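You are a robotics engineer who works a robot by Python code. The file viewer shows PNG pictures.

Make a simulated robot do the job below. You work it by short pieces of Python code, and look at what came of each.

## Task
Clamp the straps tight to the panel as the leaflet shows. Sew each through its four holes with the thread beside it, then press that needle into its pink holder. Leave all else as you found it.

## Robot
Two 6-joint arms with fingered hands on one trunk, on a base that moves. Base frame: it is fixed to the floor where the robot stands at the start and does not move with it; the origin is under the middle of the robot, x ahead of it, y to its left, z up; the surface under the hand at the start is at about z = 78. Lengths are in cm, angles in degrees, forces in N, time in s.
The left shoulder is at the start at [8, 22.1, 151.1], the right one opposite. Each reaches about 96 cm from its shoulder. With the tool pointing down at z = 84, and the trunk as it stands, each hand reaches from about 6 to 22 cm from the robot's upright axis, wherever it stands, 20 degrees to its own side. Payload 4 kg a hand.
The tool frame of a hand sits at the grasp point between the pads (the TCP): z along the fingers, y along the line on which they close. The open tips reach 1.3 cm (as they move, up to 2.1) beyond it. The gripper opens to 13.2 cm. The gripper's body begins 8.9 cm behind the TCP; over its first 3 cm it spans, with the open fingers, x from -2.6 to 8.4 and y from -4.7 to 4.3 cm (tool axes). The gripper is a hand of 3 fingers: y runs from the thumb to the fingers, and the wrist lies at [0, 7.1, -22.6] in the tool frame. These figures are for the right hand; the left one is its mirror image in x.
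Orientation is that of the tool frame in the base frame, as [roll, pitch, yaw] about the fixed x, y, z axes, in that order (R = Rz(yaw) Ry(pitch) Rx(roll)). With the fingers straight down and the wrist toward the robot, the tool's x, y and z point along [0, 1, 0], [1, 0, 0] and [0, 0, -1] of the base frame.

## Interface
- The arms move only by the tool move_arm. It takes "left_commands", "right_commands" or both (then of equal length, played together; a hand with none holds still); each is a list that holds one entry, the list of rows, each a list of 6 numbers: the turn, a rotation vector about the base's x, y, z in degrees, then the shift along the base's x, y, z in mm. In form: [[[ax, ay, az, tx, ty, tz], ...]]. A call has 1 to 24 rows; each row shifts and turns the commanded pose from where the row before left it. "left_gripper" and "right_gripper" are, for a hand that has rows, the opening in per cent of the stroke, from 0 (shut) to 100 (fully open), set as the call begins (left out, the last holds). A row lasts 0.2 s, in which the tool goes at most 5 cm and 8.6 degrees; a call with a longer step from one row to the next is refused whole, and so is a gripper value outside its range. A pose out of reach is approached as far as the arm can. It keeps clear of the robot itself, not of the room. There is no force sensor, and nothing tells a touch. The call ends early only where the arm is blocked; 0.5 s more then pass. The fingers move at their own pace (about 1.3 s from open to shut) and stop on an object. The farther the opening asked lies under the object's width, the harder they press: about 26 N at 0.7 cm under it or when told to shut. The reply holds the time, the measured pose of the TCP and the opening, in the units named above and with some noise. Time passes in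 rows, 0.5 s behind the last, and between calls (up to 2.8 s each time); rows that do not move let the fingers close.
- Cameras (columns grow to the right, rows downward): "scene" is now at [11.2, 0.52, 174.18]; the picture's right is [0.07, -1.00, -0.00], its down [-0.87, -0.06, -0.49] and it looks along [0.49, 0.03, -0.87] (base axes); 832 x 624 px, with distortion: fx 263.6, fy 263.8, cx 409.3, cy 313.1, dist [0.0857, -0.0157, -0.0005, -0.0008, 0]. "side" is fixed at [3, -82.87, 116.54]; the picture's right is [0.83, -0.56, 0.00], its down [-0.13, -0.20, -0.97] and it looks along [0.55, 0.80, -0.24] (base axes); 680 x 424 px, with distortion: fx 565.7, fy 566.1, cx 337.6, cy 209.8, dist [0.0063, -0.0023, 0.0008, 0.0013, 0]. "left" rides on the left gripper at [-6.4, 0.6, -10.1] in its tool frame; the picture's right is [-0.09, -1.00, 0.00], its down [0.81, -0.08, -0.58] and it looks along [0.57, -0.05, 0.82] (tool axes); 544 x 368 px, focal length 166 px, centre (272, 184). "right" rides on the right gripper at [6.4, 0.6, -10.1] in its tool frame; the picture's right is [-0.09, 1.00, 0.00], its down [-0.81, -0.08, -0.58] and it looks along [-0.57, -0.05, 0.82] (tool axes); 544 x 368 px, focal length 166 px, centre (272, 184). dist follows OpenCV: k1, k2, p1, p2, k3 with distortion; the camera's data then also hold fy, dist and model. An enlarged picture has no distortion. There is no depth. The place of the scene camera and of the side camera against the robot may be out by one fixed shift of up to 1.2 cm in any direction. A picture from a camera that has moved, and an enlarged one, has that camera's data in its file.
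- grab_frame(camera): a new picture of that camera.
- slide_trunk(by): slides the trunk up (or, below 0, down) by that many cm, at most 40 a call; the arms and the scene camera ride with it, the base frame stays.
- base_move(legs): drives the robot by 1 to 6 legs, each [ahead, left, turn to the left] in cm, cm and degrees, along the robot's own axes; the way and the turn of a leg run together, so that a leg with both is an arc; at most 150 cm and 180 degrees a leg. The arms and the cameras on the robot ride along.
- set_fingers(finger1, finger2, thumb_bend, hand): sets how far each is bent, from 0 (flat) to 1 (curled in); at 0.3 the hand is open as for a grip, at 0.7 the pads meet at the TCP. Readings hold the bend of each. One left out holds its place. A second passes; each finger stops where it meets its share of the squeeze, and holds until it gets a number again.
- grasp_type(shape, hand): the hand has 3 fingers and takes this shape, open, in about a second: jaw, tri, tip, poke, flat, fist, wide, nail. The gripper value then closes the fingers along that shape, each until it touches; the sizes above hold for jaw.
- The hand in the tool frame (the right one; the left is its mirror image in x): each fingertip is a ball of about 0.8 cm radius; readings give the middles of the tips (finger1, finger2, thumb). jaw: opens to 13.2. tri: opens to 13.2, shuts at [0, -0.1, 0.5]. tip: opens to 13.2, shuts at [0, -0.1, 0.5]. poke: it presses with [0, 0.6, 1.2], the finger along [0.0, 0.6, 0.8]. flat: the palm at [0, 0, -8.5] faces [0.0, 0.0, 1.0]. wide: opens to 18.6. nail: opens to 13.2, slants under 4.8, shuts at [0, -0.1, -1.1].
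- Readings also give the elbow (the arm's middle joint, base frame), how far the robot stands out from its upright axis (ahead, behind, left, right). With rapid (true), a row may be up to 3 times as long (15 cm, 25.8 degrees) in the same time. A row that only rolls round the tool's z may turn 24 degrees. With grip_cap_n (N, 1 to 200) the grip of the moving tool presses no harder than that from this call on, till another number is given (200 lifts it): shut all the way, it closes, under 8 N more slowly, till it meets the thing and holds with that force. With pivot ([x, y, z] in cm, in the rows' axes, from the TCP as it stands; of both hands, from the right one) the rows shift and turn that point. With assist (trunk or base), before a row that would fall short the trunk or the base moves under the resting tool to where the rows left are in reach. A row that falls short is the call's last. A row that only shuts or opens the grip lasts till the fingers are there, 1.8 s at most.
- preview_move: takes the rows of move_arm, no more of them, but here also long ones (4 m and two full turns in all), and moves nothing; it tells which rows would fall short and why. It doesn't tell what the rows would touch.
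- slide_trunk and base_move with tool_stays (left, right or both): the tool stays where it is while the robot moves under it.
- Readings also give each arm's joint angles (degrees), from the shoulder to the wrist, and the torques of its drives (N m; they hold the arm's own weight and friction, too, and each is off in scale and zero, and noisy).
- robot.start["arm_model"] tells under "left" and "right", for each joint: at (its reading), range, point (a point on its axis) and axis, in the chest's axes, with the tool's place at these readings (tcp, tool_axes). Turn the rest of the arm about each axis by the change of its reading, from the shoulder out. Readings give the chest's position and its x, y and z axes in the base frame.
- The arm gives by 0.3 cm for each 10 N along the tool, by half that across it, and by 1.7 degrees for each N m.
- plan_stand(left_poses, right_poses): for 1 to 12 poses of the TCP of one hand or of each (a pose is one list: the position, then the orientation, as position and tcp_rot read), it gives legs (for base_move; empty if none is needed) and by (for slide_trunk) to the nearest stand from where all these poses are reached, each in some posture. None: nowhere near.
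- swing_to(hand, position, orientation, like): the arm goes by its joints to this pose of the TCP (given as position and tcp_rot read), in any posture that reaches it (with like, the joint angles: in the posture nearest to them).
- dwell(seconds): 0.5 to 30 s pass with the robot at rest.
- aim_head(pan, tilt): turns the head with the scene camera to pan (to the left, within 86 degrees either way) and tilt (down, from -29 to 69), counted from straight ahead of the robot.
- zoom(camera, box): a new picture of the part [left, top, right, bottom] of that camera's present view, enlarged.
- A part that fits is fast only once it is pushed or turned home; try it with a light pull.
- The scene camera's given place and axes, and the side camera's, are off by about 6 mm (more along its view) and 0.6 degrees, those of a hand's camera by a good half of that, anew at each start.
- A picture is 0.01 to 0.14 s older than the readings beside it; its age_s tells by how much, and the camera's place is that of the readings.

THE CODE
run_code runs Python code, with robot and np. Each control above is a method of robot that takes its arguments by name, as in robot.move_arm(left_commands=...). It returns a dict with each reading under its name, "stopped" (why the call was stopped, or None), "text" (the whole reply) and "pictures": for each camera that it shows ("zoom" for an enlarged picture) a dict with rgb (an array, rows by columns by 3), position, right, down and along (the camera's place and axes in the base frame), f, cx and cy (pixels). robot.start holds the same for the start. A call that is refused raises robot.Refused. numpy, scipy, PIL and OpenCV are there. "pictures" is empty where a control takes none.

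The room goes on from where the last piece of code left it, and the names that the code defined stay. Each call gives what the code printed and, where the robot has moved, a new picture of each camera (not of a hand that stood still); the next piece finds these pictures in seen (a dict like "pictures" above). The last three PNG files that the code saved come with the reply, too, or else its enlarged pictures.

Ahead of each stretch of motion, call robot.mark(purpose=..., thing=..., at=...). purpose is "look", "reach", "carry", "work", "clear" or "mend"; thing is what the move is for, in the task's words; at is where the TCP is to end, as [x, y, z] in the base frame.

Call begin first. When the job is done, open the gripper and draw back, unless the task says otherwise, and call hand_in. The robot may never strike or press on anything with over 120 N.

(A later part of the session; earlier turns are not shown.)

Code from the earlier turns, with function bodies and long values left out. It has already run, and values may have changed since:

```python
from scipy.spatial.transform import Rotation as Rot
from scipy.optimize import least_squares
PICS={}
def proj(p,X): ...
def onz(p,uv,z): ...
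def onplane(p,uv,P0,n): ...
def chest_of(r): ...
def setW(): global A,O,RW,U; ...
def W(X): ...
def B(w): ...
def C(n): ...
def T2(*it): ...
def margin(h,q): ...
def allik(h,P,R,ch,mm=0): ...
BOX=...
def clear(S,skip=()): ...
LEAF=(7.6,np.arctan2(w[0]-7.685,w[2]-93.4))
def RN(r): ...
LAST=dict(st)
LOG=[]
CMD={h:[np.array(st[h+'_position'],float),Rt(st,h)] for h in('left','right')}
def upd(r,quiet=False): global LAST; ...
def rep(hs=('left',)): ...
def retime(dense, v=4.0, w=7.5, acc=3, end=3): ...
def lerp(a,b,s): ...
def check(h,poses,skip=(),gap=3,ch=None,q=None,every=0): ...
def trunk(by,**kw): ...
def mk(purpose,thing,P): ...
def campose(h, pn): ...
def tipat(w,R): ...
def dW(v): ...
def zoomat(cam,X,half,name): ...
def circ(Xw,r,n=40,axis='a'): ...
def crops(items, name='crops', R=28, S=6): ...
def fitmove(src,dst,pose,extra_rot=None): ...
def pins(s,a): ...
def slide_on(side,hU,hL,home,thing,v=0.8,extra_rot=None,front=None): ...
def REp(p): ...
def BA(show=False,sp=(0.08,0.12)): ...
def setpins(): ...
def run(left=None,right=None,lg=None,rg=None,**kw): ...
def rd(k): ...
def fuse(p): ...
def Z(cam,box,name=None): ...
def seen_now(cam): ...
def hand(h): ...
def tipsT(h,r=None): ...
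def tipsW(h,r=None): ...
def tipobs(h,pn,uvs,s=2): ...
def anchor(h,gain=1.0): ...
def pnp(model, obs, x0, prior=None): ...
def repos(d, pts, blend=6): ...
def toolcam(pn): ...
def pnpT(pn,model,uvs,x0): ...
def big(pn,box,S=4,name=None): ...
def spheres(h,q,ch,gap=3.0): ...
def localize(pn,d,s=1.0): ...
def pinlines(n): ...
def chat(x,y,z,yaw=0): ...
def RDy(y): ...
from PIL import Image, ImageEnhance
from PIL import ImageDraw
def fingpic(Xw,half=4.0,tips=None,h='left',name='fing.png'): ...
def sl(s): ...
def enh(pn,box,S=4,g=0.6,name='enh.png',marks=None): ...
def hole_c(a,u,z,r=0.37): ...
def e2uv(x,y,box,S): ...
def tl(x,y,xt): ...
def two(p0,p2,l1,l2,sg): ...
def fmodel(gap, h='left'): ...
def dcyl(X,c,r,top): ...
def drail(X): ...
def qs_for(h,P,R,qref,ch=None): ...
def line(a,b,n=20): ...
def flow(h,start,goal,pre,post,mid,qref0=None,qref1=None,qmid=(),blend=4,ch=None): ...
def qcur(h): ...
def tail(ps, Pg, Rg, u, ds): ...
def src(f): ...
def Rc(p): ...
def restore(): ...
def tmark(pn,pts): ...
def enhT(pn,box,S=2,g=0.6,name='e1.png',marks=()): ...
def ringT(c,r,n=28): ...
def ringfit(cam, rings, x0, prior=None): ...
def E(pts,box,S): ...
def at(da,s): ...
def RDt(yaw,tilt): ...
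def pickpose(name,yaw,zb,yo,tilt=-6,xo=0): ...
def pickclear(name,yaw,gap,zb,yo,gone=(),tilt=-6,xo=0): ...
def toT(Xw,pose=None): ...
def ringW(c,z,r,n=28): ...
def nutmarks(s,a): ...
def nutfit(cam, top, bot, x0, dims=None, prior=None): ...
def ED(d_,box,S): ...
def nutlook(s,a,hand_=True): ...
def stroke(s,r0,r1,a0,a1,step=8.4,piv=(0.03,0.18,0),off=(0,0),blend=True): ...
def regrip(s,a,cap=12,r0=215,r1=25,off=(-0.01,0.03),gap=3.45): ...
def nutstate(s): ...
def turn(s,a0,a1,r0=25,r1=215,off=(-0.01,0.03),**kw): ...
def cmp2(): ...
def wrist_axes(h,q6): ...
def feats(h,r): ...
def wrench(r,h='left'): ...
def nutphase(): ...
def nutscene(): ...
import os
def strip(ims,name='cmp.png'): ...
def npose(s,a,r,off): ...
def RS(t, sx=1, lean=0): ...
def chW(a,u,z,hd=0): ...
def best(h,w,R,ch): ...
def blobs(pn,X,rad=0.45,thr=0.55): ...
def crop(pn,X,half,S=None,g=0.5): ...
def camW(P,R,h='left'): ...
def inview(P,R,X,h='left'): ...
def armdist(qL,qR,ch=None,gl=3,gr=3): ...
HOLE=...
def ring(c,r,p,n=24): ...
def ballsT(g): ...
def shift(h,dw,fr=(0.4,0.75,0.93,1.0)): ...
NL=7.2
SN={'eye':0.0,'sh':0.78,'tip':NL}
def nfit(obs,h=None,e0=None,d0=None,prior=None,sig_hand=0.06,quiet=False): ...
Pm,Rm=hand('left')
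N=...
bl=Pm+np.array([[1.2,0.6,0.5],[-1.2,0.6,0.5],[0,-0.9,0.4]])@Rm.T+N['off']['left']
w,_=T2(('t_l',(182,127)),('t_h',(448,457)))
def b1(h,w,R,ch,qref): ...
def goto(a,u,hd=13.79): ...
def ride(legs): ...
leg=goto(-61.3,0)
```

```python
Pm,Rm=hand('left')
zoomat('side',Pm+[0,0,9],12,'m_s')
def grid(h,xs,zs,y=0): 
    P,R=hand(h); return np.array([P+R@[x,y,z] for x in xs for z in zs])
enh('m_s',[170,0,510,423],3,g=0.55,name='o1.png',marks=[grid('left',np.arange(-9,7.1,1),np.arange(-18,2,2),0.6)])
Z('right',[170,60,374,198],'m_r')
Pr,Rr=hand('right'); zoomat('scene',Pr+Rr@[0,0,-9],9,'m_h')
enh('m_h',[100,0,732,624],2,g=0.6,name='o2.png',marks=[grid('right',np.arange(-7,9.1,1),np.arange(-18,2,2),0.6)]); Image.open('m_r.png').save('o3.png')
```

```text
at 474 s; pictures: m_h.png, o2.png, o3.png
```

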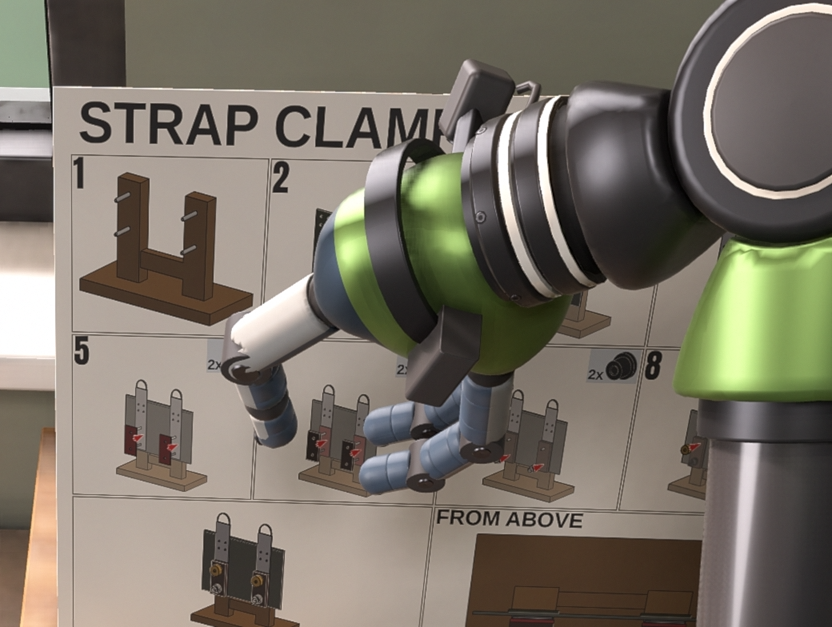

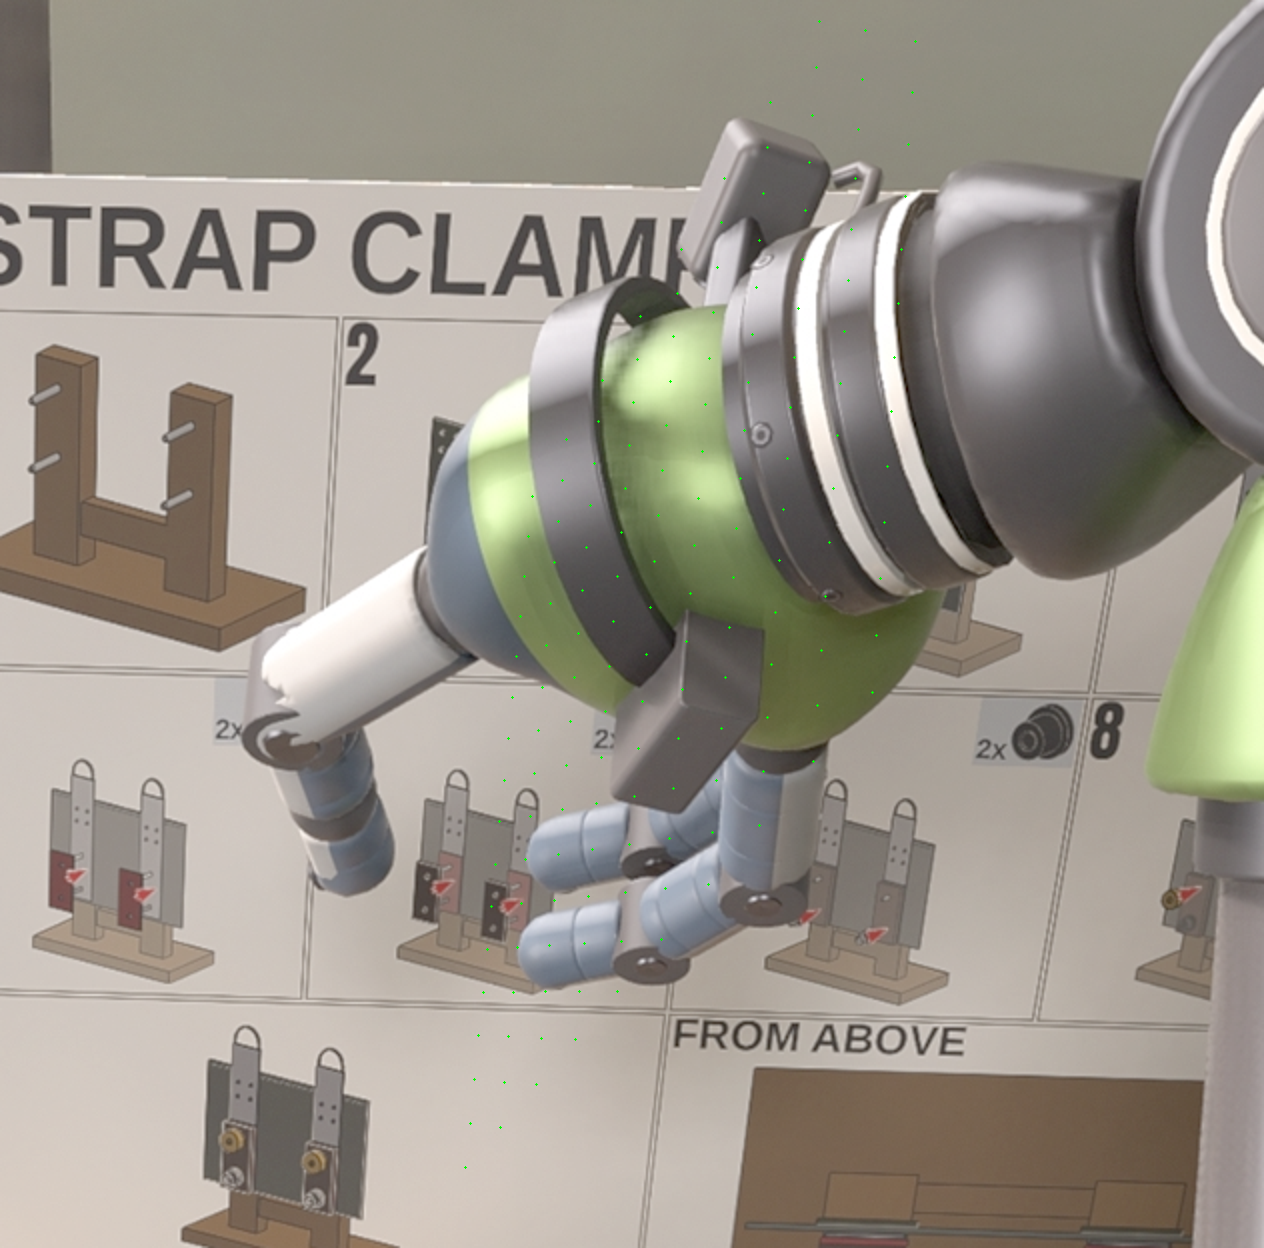

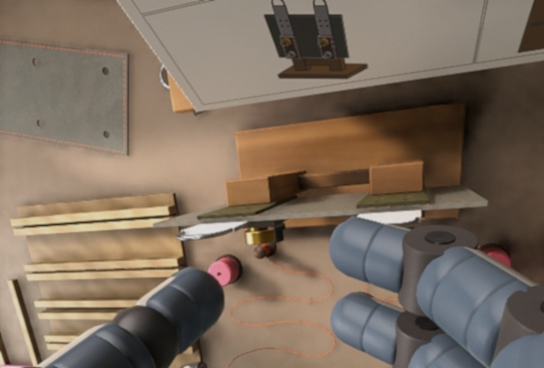

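```python
def gridpic(pn,h,xs,zs,y,box,S,name,g=0.55):
    im=enh(pn,box,S,g=g,name=name); d=ImageDraw.Draw(im); P,R=hand(h); p=C(pn)
    px=lambda x,z:tuple((proj(p,P+R@[x,y,z])+0.5-np.array(box[:2]))*S)
    for x in xs: d.line([px(x,zs[0]),px(x,zs[-1])],fill=(0,255,0) if x else (255,0,0)); d.text(px(x,zs[-1]),str(x),fill=(255,255,0))
    for z in zs: d.line([px(xs[0],z),px(xs[-1],z)],fill=(0,255,0) if z else (255,0,0)); d.text(px(xs[0],z),str(z),fill=(255,255,0))
    im.save(name)
gridpic('m_s','left',list(range(-10,7,2)),list(range(-18,3,2)),0.6,[170,0,510,423],3,'o1.png')
print('leaflet corner',W(onz(C('m_r'),(197,108),93.3)),W(onz(C('m_r'),(543,56),93.3)), 'shelf corner',W(onz(C('m_r'),(196,113),93.0)))
print('top-left',W(onplane(C('m_h'),(54,87),B([7.6,0,93.4]),dW([np.cos(LEAF[1]),0,-np.sin(LEAF[1])]))))
```

```text
leaflet corner [ 7.86 10.08 93.3 ] [  7.97 -15.29  93.3 ] shelf corner [ 7.54 10.37 93.  ]
top-left [ 22.64  10.06 119.29]
at 474 s; pictures: o1.png
```

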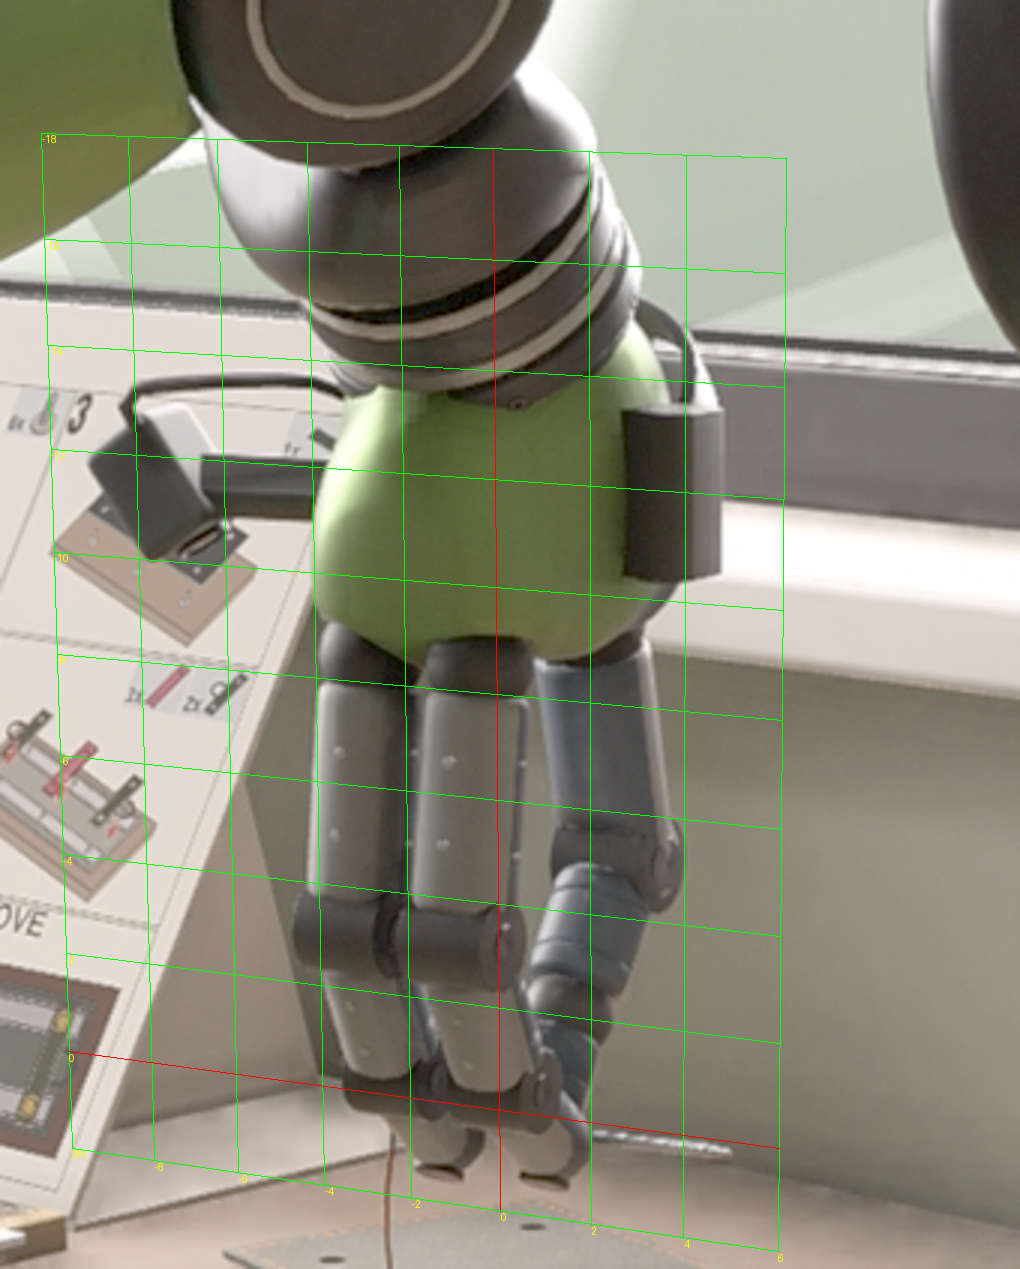

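```python
def align(a,b):
    a=a/np.linalg.norm(a);b=b/np.linalg.norm(b);v=np.cross(a,b);s=np.linalg.norm(v)
    return np.eye(3) if s<1e-9 else Rot.from_rotvec(v/s*np.arctan2(s,a@b)).as_matrix()
def aimpose(nT,s,Xw,dw,R0):
    R=align(R0@nT['dT'],dW(dw))@R0; return B(Xw)-R@(nT['eT']+s*nT['dT']),R
def fine(h,gap):
    m=1 if h=='right' else -1; F=fmodel(gap); S=[(x[:3],x[3],'fing' if x[1]>0 else 'thumb') for x in F]
    yb=gap/2+0.8; b=np.array([yb,0.5]); th=np.radians(49-gap*0.9); h1=b+2.2*np.array([np.sin(th),-np.cos(th)]); h2=two(np.array([3.06,-8.8]),h1,4.85,3.4,1)
    for hh in (h1,h2):
        for x in (-1.95,1.95):
            for an in np.arange(0,6.2,0.785): S.append(([x,hh[0]+0.55*np.cos(an),hh[1]+0.55*np.sin(an)],0.4,'hub'))
    for y in (-2,-0.7,0.7,2): S.append(([0,y,-11.3],2.9,'palm'))
    for z in (-11,-12,-13): 
        for x in (3.5,4.8): S.append(([-m*x,0,z],1.0,'box'))
    for p in ([6.6,-10.9],[7.6,-12.1],[6.6,-12.3],[5,-11.6],[3.5,-11.6],[7.2,-13.2]):
        for y in (0.2,1.0): S.append(([m*p[0],y,p[1]],1.0,'cam'))
    for s in np.linspace(0,1,4): S.append((np.array([0,1.2,-15])*(1-s)+np.array([0,7.1,-22.6])*s,3.7+2.3*s*s,'wrist'))
    return np.array([s[0] for s in S],float),np.array([s[1] for s in S]),[s[2] for s in S]
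BOX['postL']=((-0.2,2),(4,8),(78,94.4)); BOX['postR']=((-0.2,2),(-8,-4),(78,94.4)); BOX['shelf']=((7.2,25),(-33,10.6),(91.5,93))
def fclear(h,P,R,gap,skip=(),n=4):
    X,r,t=fine(h,gap); return clear((P+X@R.T,r,t),skip)[:n]
def fcheck(h,ps,gap,skip=()):
    b={}
    for i,(P,R) in enumerate(ps):
        for c in fclear(h,P,R,gap,skip,8):
            if c[1] not in b or c[0]<b[c[1]][0]: b[c[1]]=c+(i,)
    print('  fine',h,sorted(b.values())[:5])
def handsdist(pl,pr,gl,gr):
    a=fine('left',gl);b=fine('right',gr);Xa=pl[0]+a[0]@pl[1].T;Xb=pr[0]+b[0]@pr[1].T
    D=np.linalg.norm(Xa[:,None]-Xb[None],axis=2)-a[1][:,None]-b[1][None]; i,j=np.unravel_index(D.argmin(),D.shape); return round(D[i,j],1),a[2][i],b[2][j]
NT={'eT':N['eT'],'dT':N['dT']}
for h in CMD: anchor(h)
hA=HOLE['L','uo']+[0.1,0]
gL=aimpose(NT,NL,[-1.8,*hA],[1,0,0],RS(55)); gIn=aimpose(NT,NL,[1.15,*hA],[1,0,0],RS(55))
print(W(gL[0]),W(gIn[0]),fclear('left',*gIn,0))
Rb=RS(-15,lean=3)
gR=(B([2.7,*hA])-Rb@[0,0,0.45+2.5],Rb); gRin=(B([2.35,*hA])-Rb@[0,0,0.45],Rb)
print(fclear('right',*gR,2.9),fclear('right',*gRin,2.0),handsdist(gIn,gRin,0,2))
dL=flow('left',tuple(CMD['left']),gL,dW([0,0,0.5]),dW([-2,0,0]),[],qref1=[0,20,80,20,-100,-85]); psL=retime(dL,v=4,w=8,acc=2,end=4)
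dR=flow('right',tuple(CMD['right']),gR,dW([0.5,0.5,0]),dW([0.6,-1,5]),[B([4.3,2,113])],qref1=[-15,35,64,53,-83,106]); psR=retime(dR,v=2.5,w=4,acc=2,end=4)
q1=check('left',psL,gap=0,every=3); fcheck('left',psL,0); q2=check('right',psR,gap=2.9,every=3); fcheck('right',psR,2.9); print(armdist(q1,q2))
```

```text
[-6.37  7.16 99.68] [-3.42  7.16 99.68] [(0.1, 'sL', 'hub'), (0.6, 'pan', 'fing'), (0.9, 'gL', 'fing'), (3.7, 'redL', 'thumb')]
[(1.1, 'gL', 'fing'), (1.1, 'pan', 'hub'), (1.4, 'sL', 'fing'), (3.5, 'sR', 'hub')] [(0.4, 'gL', 'hub'), (0.4, 'pan', 'hub'), (0.7, 'sL', 'hub'), (3.4, 'postL', 'fing')] (np.float64(2.1), 'fing', 'fing')
   0 [-17.8  10.3  95.4] [ -25.   -7.  120.  -24.  -82. -141.] [(10.9, 'nutL', 'finger'), (11.4, 'pan', 'finger')]
   3 [-15.4   9.4  96.7] [ -16.    0.  116.  -13.  -92. -130.] [(9.6, 'pan', 'finger'), (9.7, 'nutL', 'finger')]
   6 [-13.    8.5  97.9] [  -9.    6.  110.   -2. -100. -115.] [(8.1, 'sL', 'box'), (8.2, 'nutL', 'tip')]
   9 [-10.3   7.6  99.1] [  -4.   10.  103.    8. -106.  -98.] [(6.7, 'nutL', 'tip'), (7.5, 'pan', 'finger')]
   12 [-7.4  7.2 99.7] [  -1.   14.   96.   16. -108.  -86.] [(4.1, 'sL', 'finger'), (4.5, 'pan', 'tip')]
left 14 rows; ikerr 0.0 joint margin (np.float64(7.1), 11, array([  -1.,   12.,   99.,   15., -108.,  -88.])) max step 6 end q [  -1.   15.   94.   16. -107.  -86.] 
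   clear [(3.1, 'sL', 'finger', 13), (3.5, 'pan', 'tip', 13), (3.9, 'gL', 'tip', 13), (5.8, 'nutL', 'tip', 11)]
  fine left [(3.0, 'sL', 'hub', 13), (3.4, 'pan', 'hub', 13), (3.8, 'gL', 'hub', 13), (4.6, 'nutL', 'thumb', 13), (5.2, 'redL', 'thumb', 13)]
   0 [  0.1  -2.8 119.6] [  -8.   32.  107.   53. -102.  124.] [(10.6, 'sR', 'tip'), (12.7, 'sL', 'tip')]
   3 [  3.4   1.1 114.3] [-10.  36.  88.  53. -98. 120.] [(6.5, 'sR', 'tip'), (7.4, 'sL', 'tip')]
   6 [  3.6   4.8 108.1] [-13.  39.  73.  54. -93. 116.] [(2.3, 'sL', 'tip'), (4.5, 'sR', 'finger')]
   9 [  2.9   5.9 102.7] [-15.  37.  67.  53. -89. 112.] [(1.4, 'gL', 'tip'), (1.4, 'pan', 'tip')]
right 11 rows; ikerr 0.0 joint margin (np.float64(12.8), 0, array([  -8.,   32.,  107.,   53., -102.,  124.])) max step 6 end q [-15.  37.  66.  53. -88. 111.] 
   clear [(1.1, 'gL', 'tip', 10), (1.2, 'pan', 'tip', 10), (1.4, 'sL', 'tip', 10), (3.7, 'sR', 'finger', 7)]
  fine right [(1.1, 'gL', 'fing', 10), (1.1, 'pan', 'hub', 10), (1.4, 'sL', 'fing', 10), (3.3, 'sR', 'hub', 8), (5.5, 'gR', 'fing', 10)]
(np.float64(5.4), 'tip', 'tip')
at 474 s; pictures: none, as the robot has not moved
```

```python
mk('carry','left needle',gL[0])
run(left=psL,right=psR); rep(('left','right')); print(LAST['left_fingertips'])
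def look3(X,half=2.2,cams=('side','left','right')):
    for c in cams: zoomat(c,B(X),half,'v_'+c)
look3([-1.5,6.8,99.3])
```

```text
left t 477.4 W [-6.38  7.22 99.63] meas-cmd [-0.01  0.06 -0.05] [-0.   0.1  0. ] gap 0.01 q [  -1.   14.   96.   16. -108.  -86.]
right t 477.4 W [  2.99   6.12 101.98] meas-cmd [ 0.13  0.05 -0.14] [0.1 0.  0. ] gap 2.93 q [-15.  36.  69.  53. -88. 112.]
[[-1.22, 0.59, 0.65], [1.25, 0.61, 0.51], [-0.03, -0.9, 0.38]]
at 477 s; pictures: scene, right, left, side, v_side.png, v_left.png, v_right.png
```

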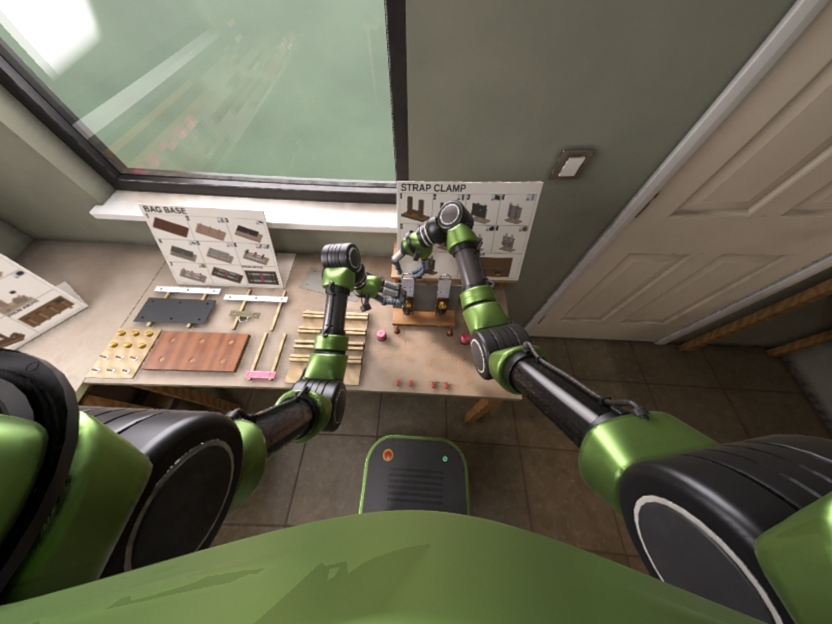

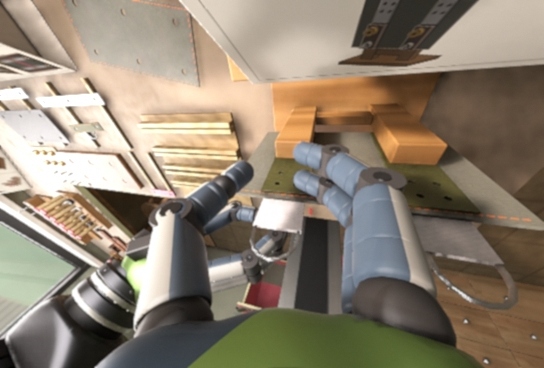

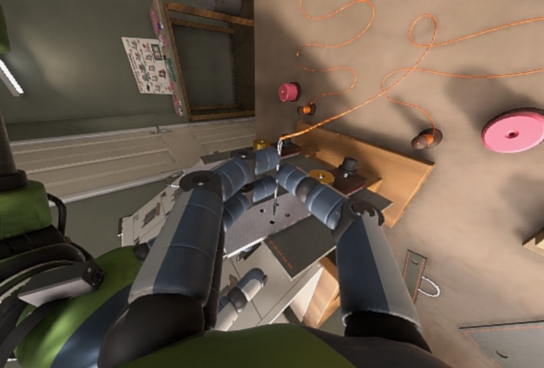

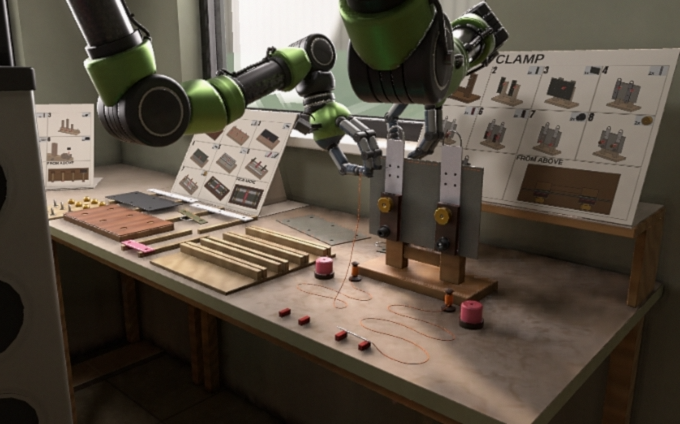

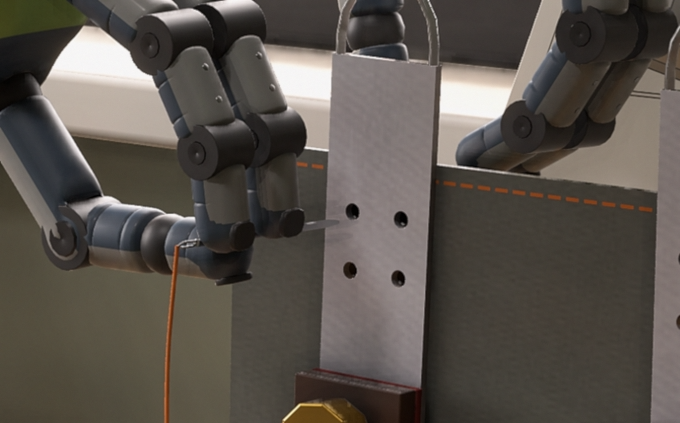

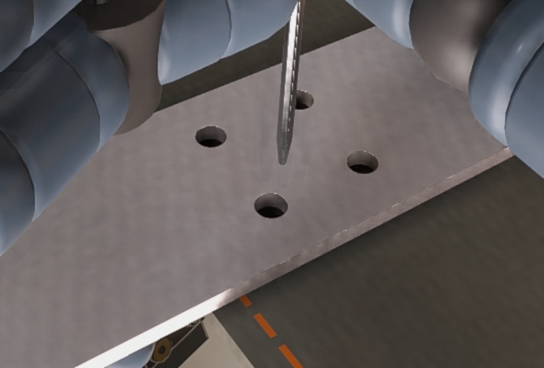

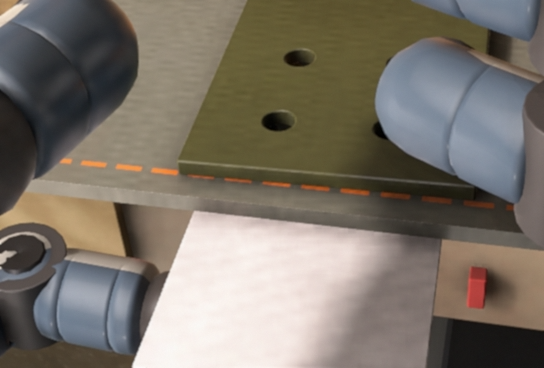

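```python
def nfit(obs,h=None,e0=None,d0=None,prior=None,sig_hand=0.12,quiet=False):
    def model(x):
        d=d0+x[3]*e1+x[4]*e2; return e0+x[:3],d/np.linalg.norm(d)
    d0=d0/np.linalg.norm(d0); e1=np.cross(d0,[0.1,0.2,1] if abs(d0[2])<0.9 else [1,0,0]); e1/=np.linalg.norm(e1); e2=np.cross(d0,e1)
    cams={o[0]:C(o[0]) for o in obs}; sg=np.r_[[sig_hand]*6,[0.03]*3,[0.2]*3]; nres=[0]
    def f(x):
        e,d=model(x); r=[]
        for o in obs:
            pn,what,uv=o[:3]; s=o[3] if len(o)>3 else 1.0; p=cams[pn]
            off={'left':x[5:8],'right':x[8:11],'side':x[11:14],'scene':x[14:17]}[p['cam']]
            if not isinstance(what,str): r+=list((proj(p,B(what)-off)-uv)/s)
            elif what=='on':
                a,b=proj(p,e+2*d-off),proj(p,e+5*d-off); t=(b-a)/np.linalg.norm(b-a); r.append((t[0]*(uv[1]-a[1])-t[1]*(uv[0]-a[0]))/s)
            else: r+=list((proj(p,e+SN[what]*d-off)-uv)/s)
        if prior: r+=list(prior(e,d,x))
        nres[0]=len(r)
        return np.array(r+list(x[5:17]/sg)+list(x[:3]/3)+list(x[3:5]/1.0))
    r=least_squares(f,np.zeros(17)); e,d=model(r.x); cov=np.linalg.inv(r.jac.T@r.jac)
    if not quiet: print('eye',W(e),'tip',W(e+NL*d),'dir',(RW.T@d).round(3).tolist(),'\n  offs L',RW.T@r.x[5:8],'R',RW.T@r.x[8:11],'side',RW.T@r.x[11:14],'scene',RW.T@r.x[14:17],'\n  res',r.fun[:nres[0]].round(1),'sd',np.sqrt(np.diag(cov))[:5])
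    out={'e':e,'d':d,'off':{'left':r.x[5:8],'right':r.x[8:11]}}
    for h_ in ([h] if isinstance(h,str) else h or []):
        P,R=hand(h_); P=P+out['off'][h_]; out['eT']=R.T@(e-P); out['dT']=R.T@d
        if not quiet: print('  ',h_,'tool frame: eye',out['eT'],'tip',out['eT']+NL*out['dT'],'dir',out['dT'].round(3).tolist())
    return out
def holeobs(pn,s,names,a=-1.0,tab=None,rad=0.42):
    out=[]
    for k in names:
        w=np.r_[a,(tab or HOLE)[s,k]]; c,n,_=blobs(pn,B(w),rad); out.append((pn,w,c,0.7))
    return out
def big(pn,c,r=40,S=6,g=0.7,marks=None):
    H,Wd=PICS[pn]['rgb'].shape[:2]; x0=int(np.clip(c[0]-r,0,Wd-2*r)); y0=int(np.clip(c[1]-r,0,H-2*r)); box=[x0,y0,x0+2*r,y0+2*r]
    im=enh(pn,box,S,g=g,name='tmp_.png',marks=marks); d=ImageDraw.Draw(im); os.remove('tmp_.png')
    st=10 if r<=50 else 20
    for x in range((x0+st-1)//st*st,x0+2*r,st): d.line([((x-x0+.5)*S,0),((x-x0+.5)*S,8)],fill=(255,255,0)); d.text(((x-x0+.5)*S-8,9),str(x),fill=(255,255,0))
    for y in range((y0+st-1)//st*st,y0+2*r,st): d.line([(0,(y-y0+.5)*S),(8,(y-y0+.5)*S)],fill=(255,255,0)); d.text((10,(y-y0+.5)*S-5),str(y),fill=(255,255,0))
    d.text((im.size[0]-130,im.size[1]-14),f'{pn} {x0},{y0} x{S}',fill=(0,255,255))
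    return im
def npts(h,nT):
    P,R=hand(h); return P+R@nT['eT'],R@nT['dT']
e0,d0=npts('left',NT); mk_=[np.array([e0+NL*d0,e0,B(np.r_[-1,HOLE['L','uo']])])]
Z('left',[222,122,332,228],'v_left2')
strip([big('v_side',(335,220),marks=mk_),big('v_left',(280,180),marks=mk_),big('v_side',(190,245),marks=mk_),big('v_left2',(284,80),marks=mk_)],'o1.png')
```

```text
at 477 s; pictures: v_left2.png, o1.png
```

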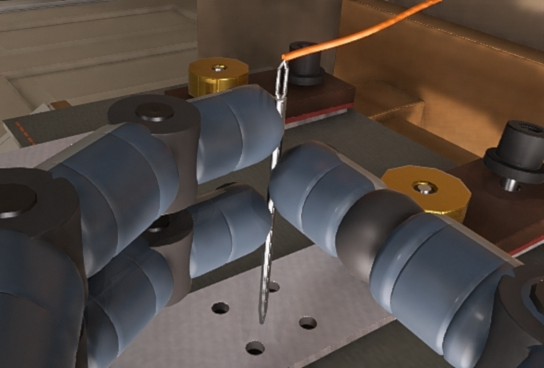

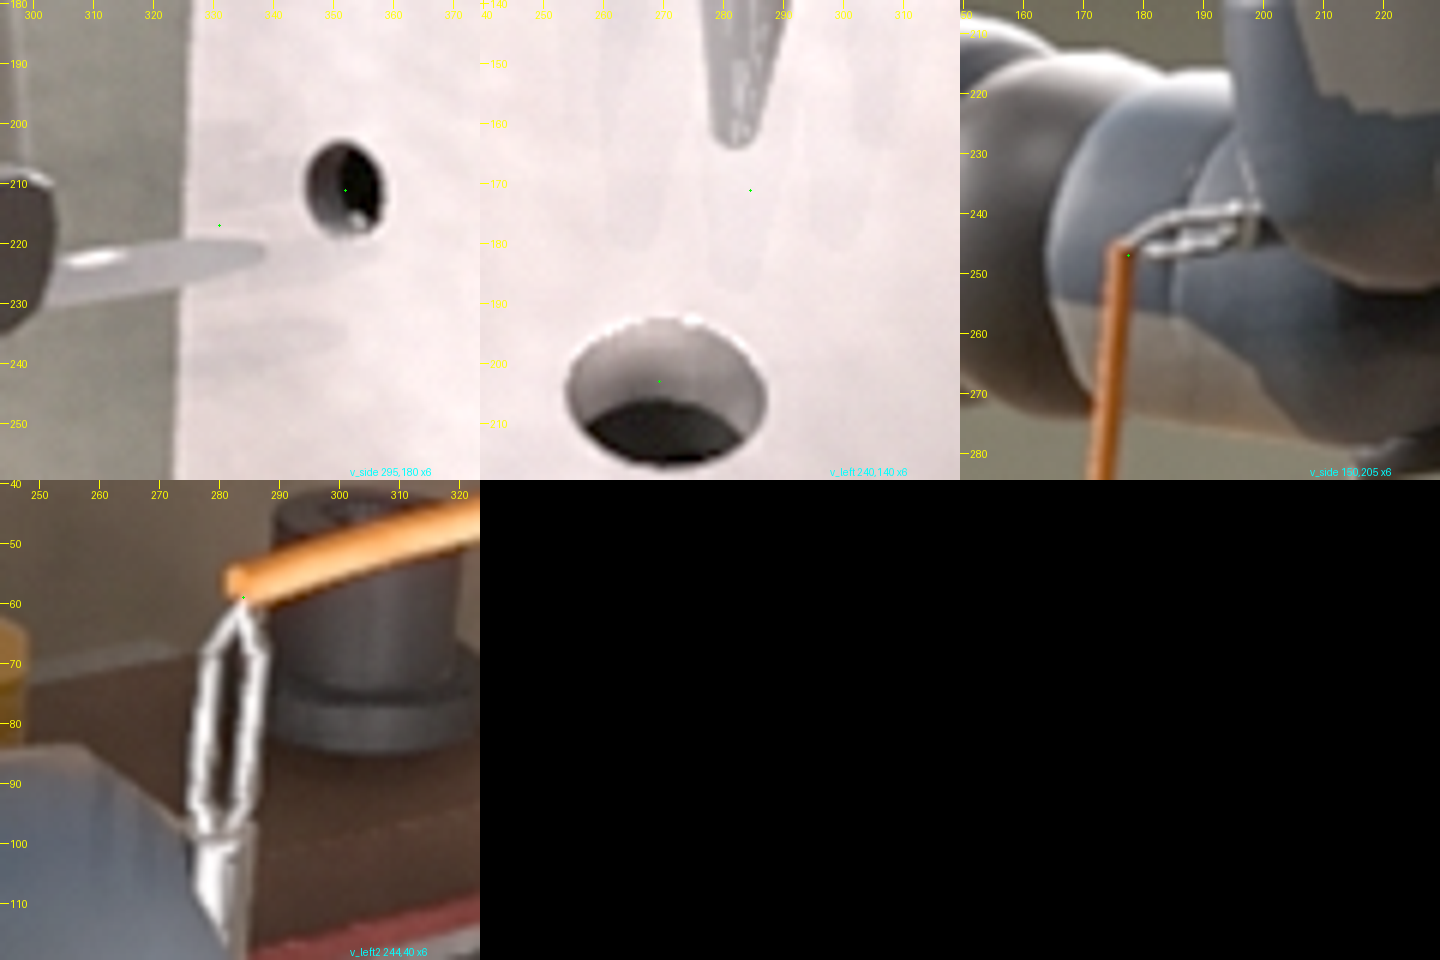

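```python
obs=holeobs('v_left','L',('uo','ui','lo'))+holeobs('v_side','L',('uo','ui','lo','li'))+[('v_left','tip',(282,162.5)),('v_side','tip',(338.5,221.5),0.7),('v_side','eye',(177,245.5),0.7),('v_left2','eye',(284,57.5)),('v_left2','sh',(281,99),1.5),('v_side','on',(305,225.5))]
N=nfit(obs,'left',e0,d0)
print('target',hA)
```

```text
eye [-8.97  6.95 99.23] tip [-1.78  6.66 99.06] dir [0.999, -0.04, -0.024] 
  offs L [ 0.12 -0.15 -0.09] R [-0.  0.  0.] side [ 0.  0. -0.] scene [0. 0. 0.] 
  res [-0.2  0.3  0.7  0.3 -0.6 -0.5  0.4  0.1 -0.8  0.1  0.5 -0.3 -0.   0.4 -0.2 -0.3 -0.7 -0.3  0.6 -0.5  0.5  1.   0.1 -1.3 -0.7] sd [0.02 0.02 0.02 0.   0.  ]
   left tool frame: eye [-2.72  0.    0.31] tip [ 4.47 -0.31  0.55] dir [0.999, -0.043, 0.033]
target [ 6.83 99.27]
at 477 s; pictures: none, as the robot has not moved
```

```python
def steer(h,N,s,Xw,dw):
    """commanded pose that puts needle point s at Xw with direction dw, from the fit N"""
    Pa,Ra=hand(h); Pa=Pa+N['off'][h]; X=N['e']+s*N['d']; Q=align(N['d'],dW(dw)) if dw is not None else np.eye(3)
    Pn=B(Xw)+Q@(Pa-X); return CMD[h][0]+(Pn-Pa),Q@CMD[h][1]
def ease(h,goal,fr=(0.35,0.7,0.92,1.0)): return [lerp(tuple(CMD[h]),goal,f) for f in fr]
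g=steer('left',N,NL,[-1.17,*hA],[1,0,0])
mk('work','left needle through hole 1',g[0]+dW([2.3,0,0]))
run(left=ease('left',g)); rep()
NT={'eT':N['eT'],'dT':N['dT']}
look3([-1.5,6.8,99.3],cams=('side','left')); Z('left',[222,122,332,228],'v_left2')
e0,d0=npts('left',NT); mk_=[np.array([e0+NL*d0,e0,B(np.r_[-1,HOLE['L','uo']])])]
def four(ims): 
    im=Image.new('RGB',(960,960))
    for i,x in enumerate(ims): im.paste(x.resize((480,480)),((i%2)*480,(i//2)*480))
    im.save('o1.png')
def at(pn,X,**k): return big(pn,proj(C(pn),X),**k)
four([at('v_side',e0+NL*d0,marks=mk_),at('v_left',e0+NL*d0,marks=mk_),at('v_side',e0,marks=mk_),at('v_left2',e0+0.4*d0,marks=mk_)])
for f in('v_side','v_left2'): os.remove(f+'.png')
```

```text
left t 478.6 W [-5.76  7.07 99.64] meas-cmd [ 0.02 -0.08 -0.14] [ 0.  -0.   0.2] gap 0.01 q [  -1.   14.   96.   15. -106.  -84.]
at 479 s; pictures: scene, left, side, v_left.png, o1.png
```

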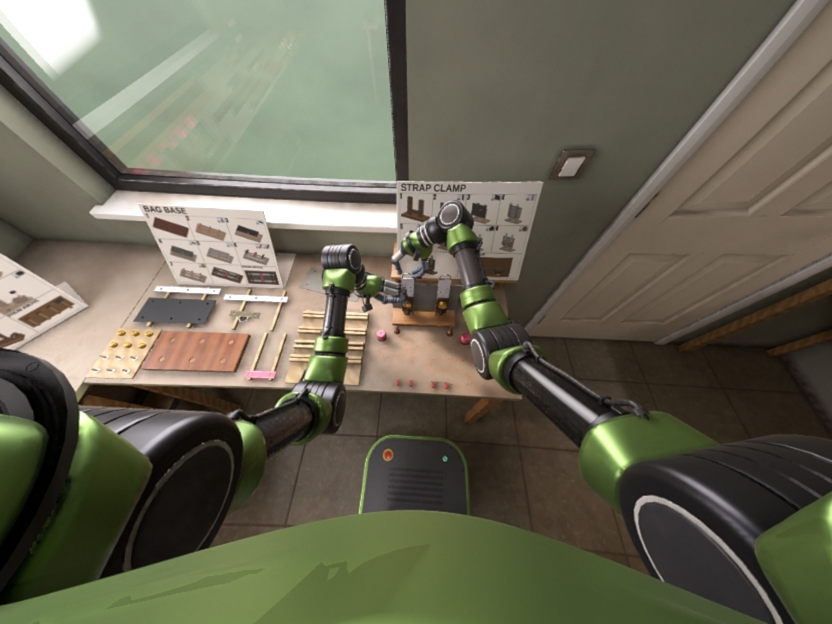

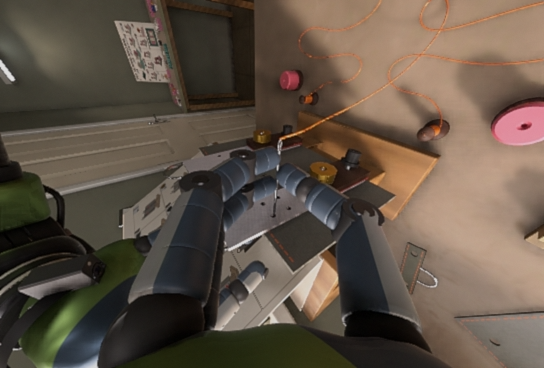

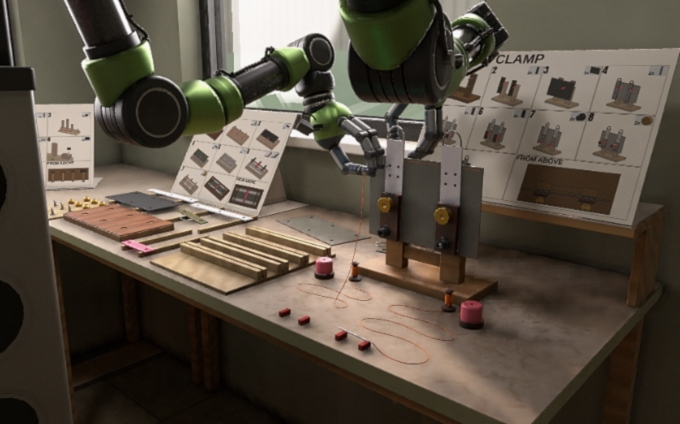

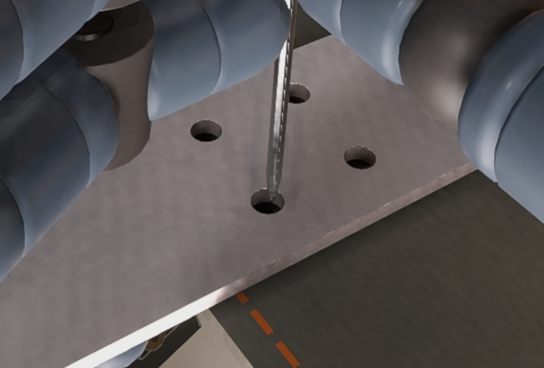

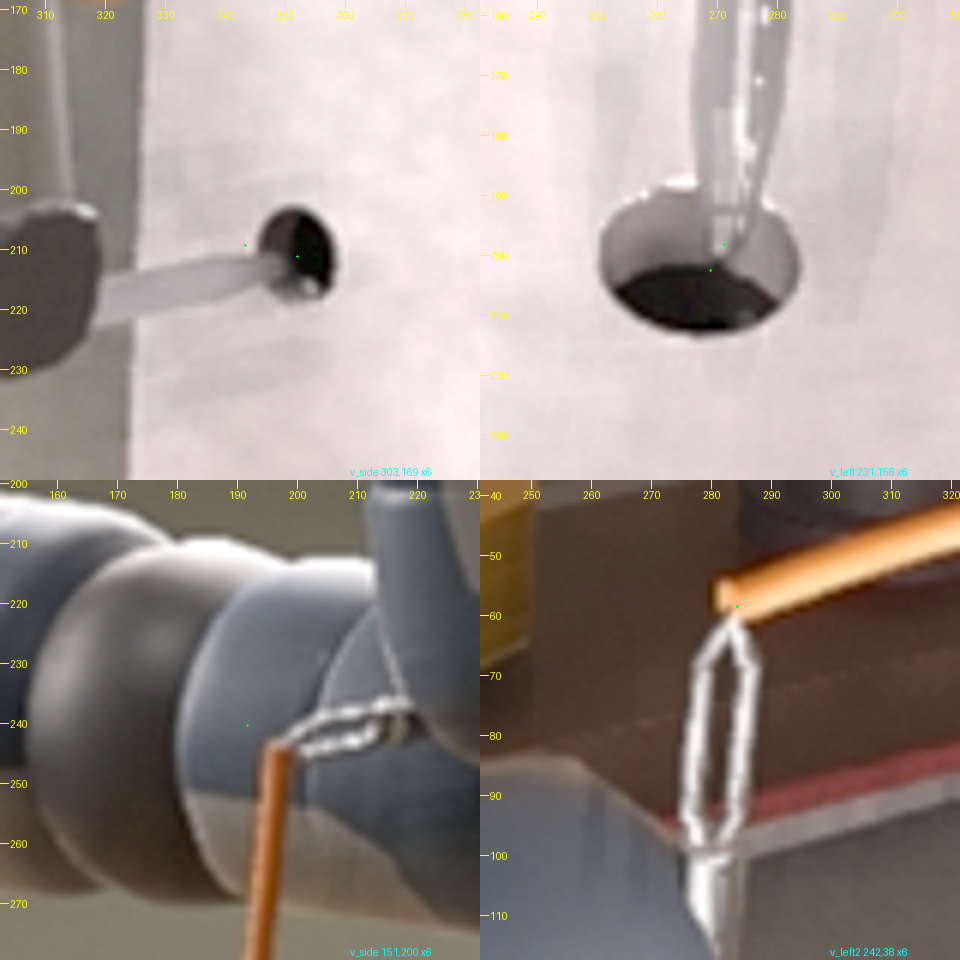

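```python
obs=holeobs('v_left','L',('ui','lo'))+[('v_left',np.r_[-1,HOLE['L','uo']],(267.3,200.5),0.7)]+holeobs('v_side','L',('ui','lo','li'))+[('v_left','tip',(271,199.5)),('v_side','tip',(350,213),1.0),('v_side','eye',(197,243.5),0.7),('v_left2','eye',(283.5,58.5)),('v_left2','sh',(280.5,99.5),1.5),('v_side','on',(320,218.5))]
N=nfit(obs,'left',e0,d0); print(hA)
```

```text
eye [-8.29  6.77 99.23] tip [-1.09  6.78 99.24] dir [1.0, 0.001, 0.001] 
  offs L [ 0.16 -0.08 -0.1 ] R [-0. -0. -0.] side [0. 0. 0.] scene [0. 0. 0.] 
  res [ 0.7 -0.2 -0.6 -1.1 -0.4  1.5 -0.7  0.4  0.4 -0.1  0.1  0.5 -0.  -0.7 -1.  -0.5  0.8 -0.5  0.6  1.1  0.1 -1.   0.1] sd [0.02 0.02 0.02 0.   0.  ]
   left tool frame: eye [-2.7   0.01  0.3 ] tip [ 4.48 -0.31  0.55] dir [0.998, -0.044, 0.035]
[ 6.83 99.27]
at 479 s; pictures: none, as the robot has not moved
```

```python
P,R=CMD['left']
ps=[(P+dW([a,0.06,0.03]),R) for a in (0.08,0.25,0.5,0.75,1.0,1.25)]
run(left=ps); rep(); print(wrench(LAST),LAST['left_fingertips'])
look3([-0.5,6.8,99.3],cams=('side','right')); Z('left',[222,122,332,228],'v_left2')
```

```text
left t 480.2 W [-4.5   7.22 99.76] meas-cmd [ 0.03  0.01 -0.05] [-0.1  0.1  0. ] gap 0.01 q [  -1.   16.   94.   15. -105.  -84.]
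(array([ 0.21, -0.05]), array([ 0.02,  0.05, -0.04])) [[-1.17, 0.45, 0.61], [1.18, 0.42, 0.41], [-0.04, -0.7, 0.31]]
at 480 s; pictures: scene, left, side, v_side.png, v_right.png, v_left2.png
```

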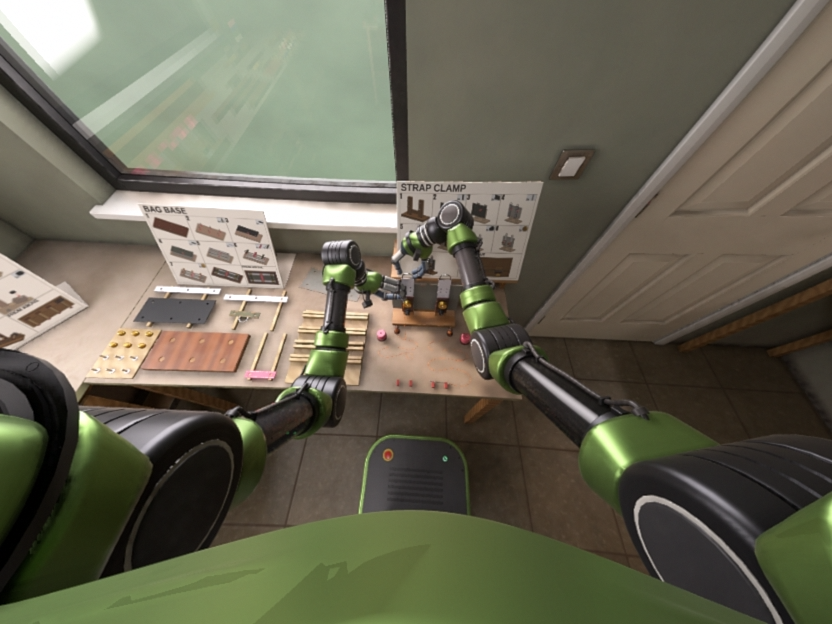

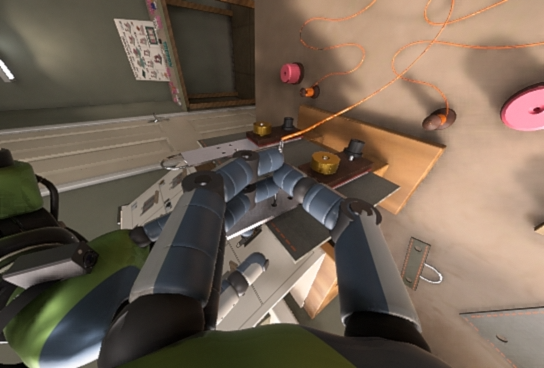

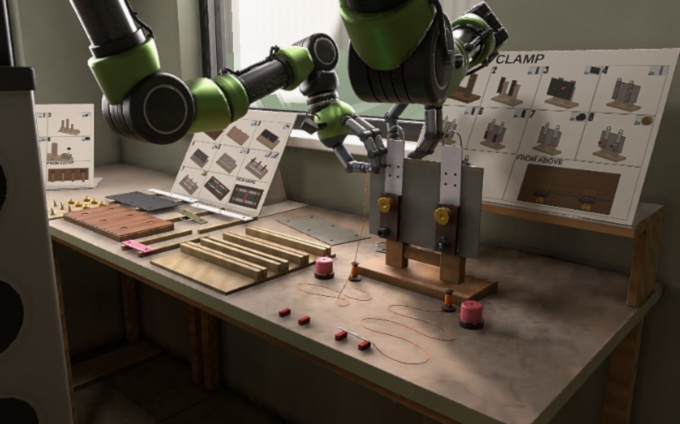

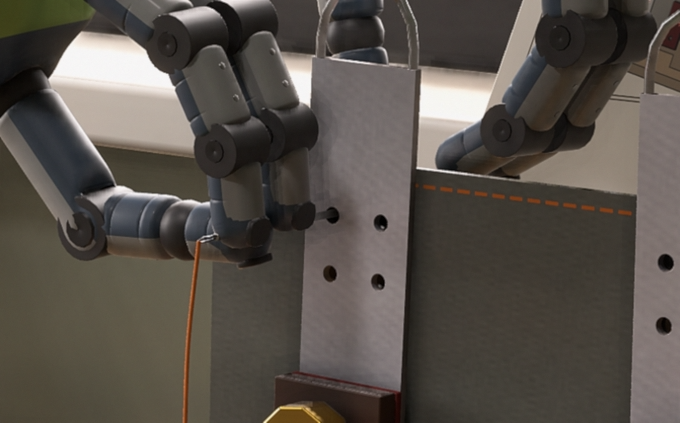

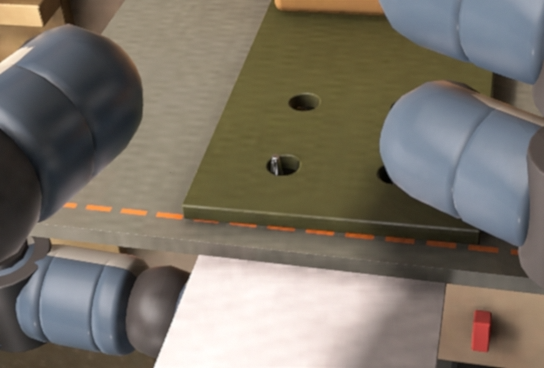

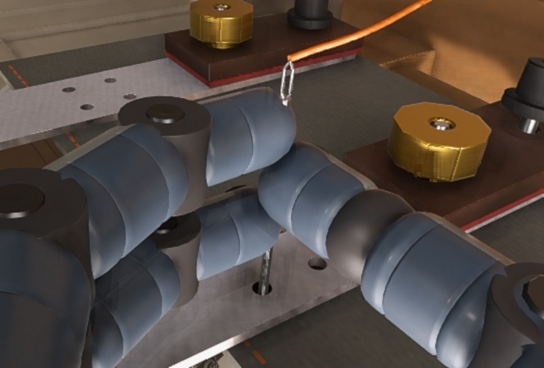

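```python
e0,d0=npts('left',N); e0=e0+N['off']['left']; mk_=[np.array([e0+NL*d0,e0,B(np.r_[-1,HOLE['L','uo']])])]
four([at('v_side',B([-1,6.8,99.3]),marks=mk_),big('v_right',(282,165)),at('v_side',e0,marks=mk_),big('v_left2',(275,265))])
print(LAST['left_bend'],LAST['left_finger_gap'])
for l in LOG[-9:]: print(l['t'],l['left_fingertips'],l['left_bend'])
```

```text
[0.72, 0.72, 0.72] 0.01
466.0 [[-1.19, 1.58, 0.68], [1.22, 1.46, 0.49], [-0.03, -1.7, 0.4]] [0.65, 0.65, 0.65]
467.0 [[-1.19, 1.58, 0.68], [1.22, 1.46, 0.49], [-0.03, -1.7, 0.4]] [0.65, 0.65, 0.65]
468.2 [[-1.21, 0.79, 0.61], [1.25, 0.62, 0.59], [-0.03, -0.9, 0.38]] [0.7, 0.71, 0.7]
469.8 [[-1.22, 0.59, 0.65], [1.25, 0.61, 0.51], [-0.03, -0.9, 0.38]] [0.71, 0.71, 0.69]
471.9 [[-1.22, 0.59, 0.65], [1.25, 0.61, 0.51], [-0.03, -0.9, 0.38]] [0.71, 0.71, 0.69]
474.0 [[-1.22, 0.59, 0.65], [1.25, 0.61, 0.51], [-0.03, -0.9, 0.38]] [0.71, 0.71, 0.69]
477.4 [[-1.22, 0.59, 0.65], [1.25, 0.61, 0.51], [-0.03, -0.9, 0.38]] [0.71, 0.71, 0.69]
478.6 [[-1.22, 0.59, 0.65], [1.25, 0.61, 0.51], [-0.03, -0.9, 0.38]] [0.71, 0.71, 0.69]
480.2 [[-1.17, 0.45, 0.61], [1.18, 0.42, 0.41], [-0.04, -0.7, 0.31]] [0.72, 0.72, 0.72]
at 480 s; pictures: o1.png
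```

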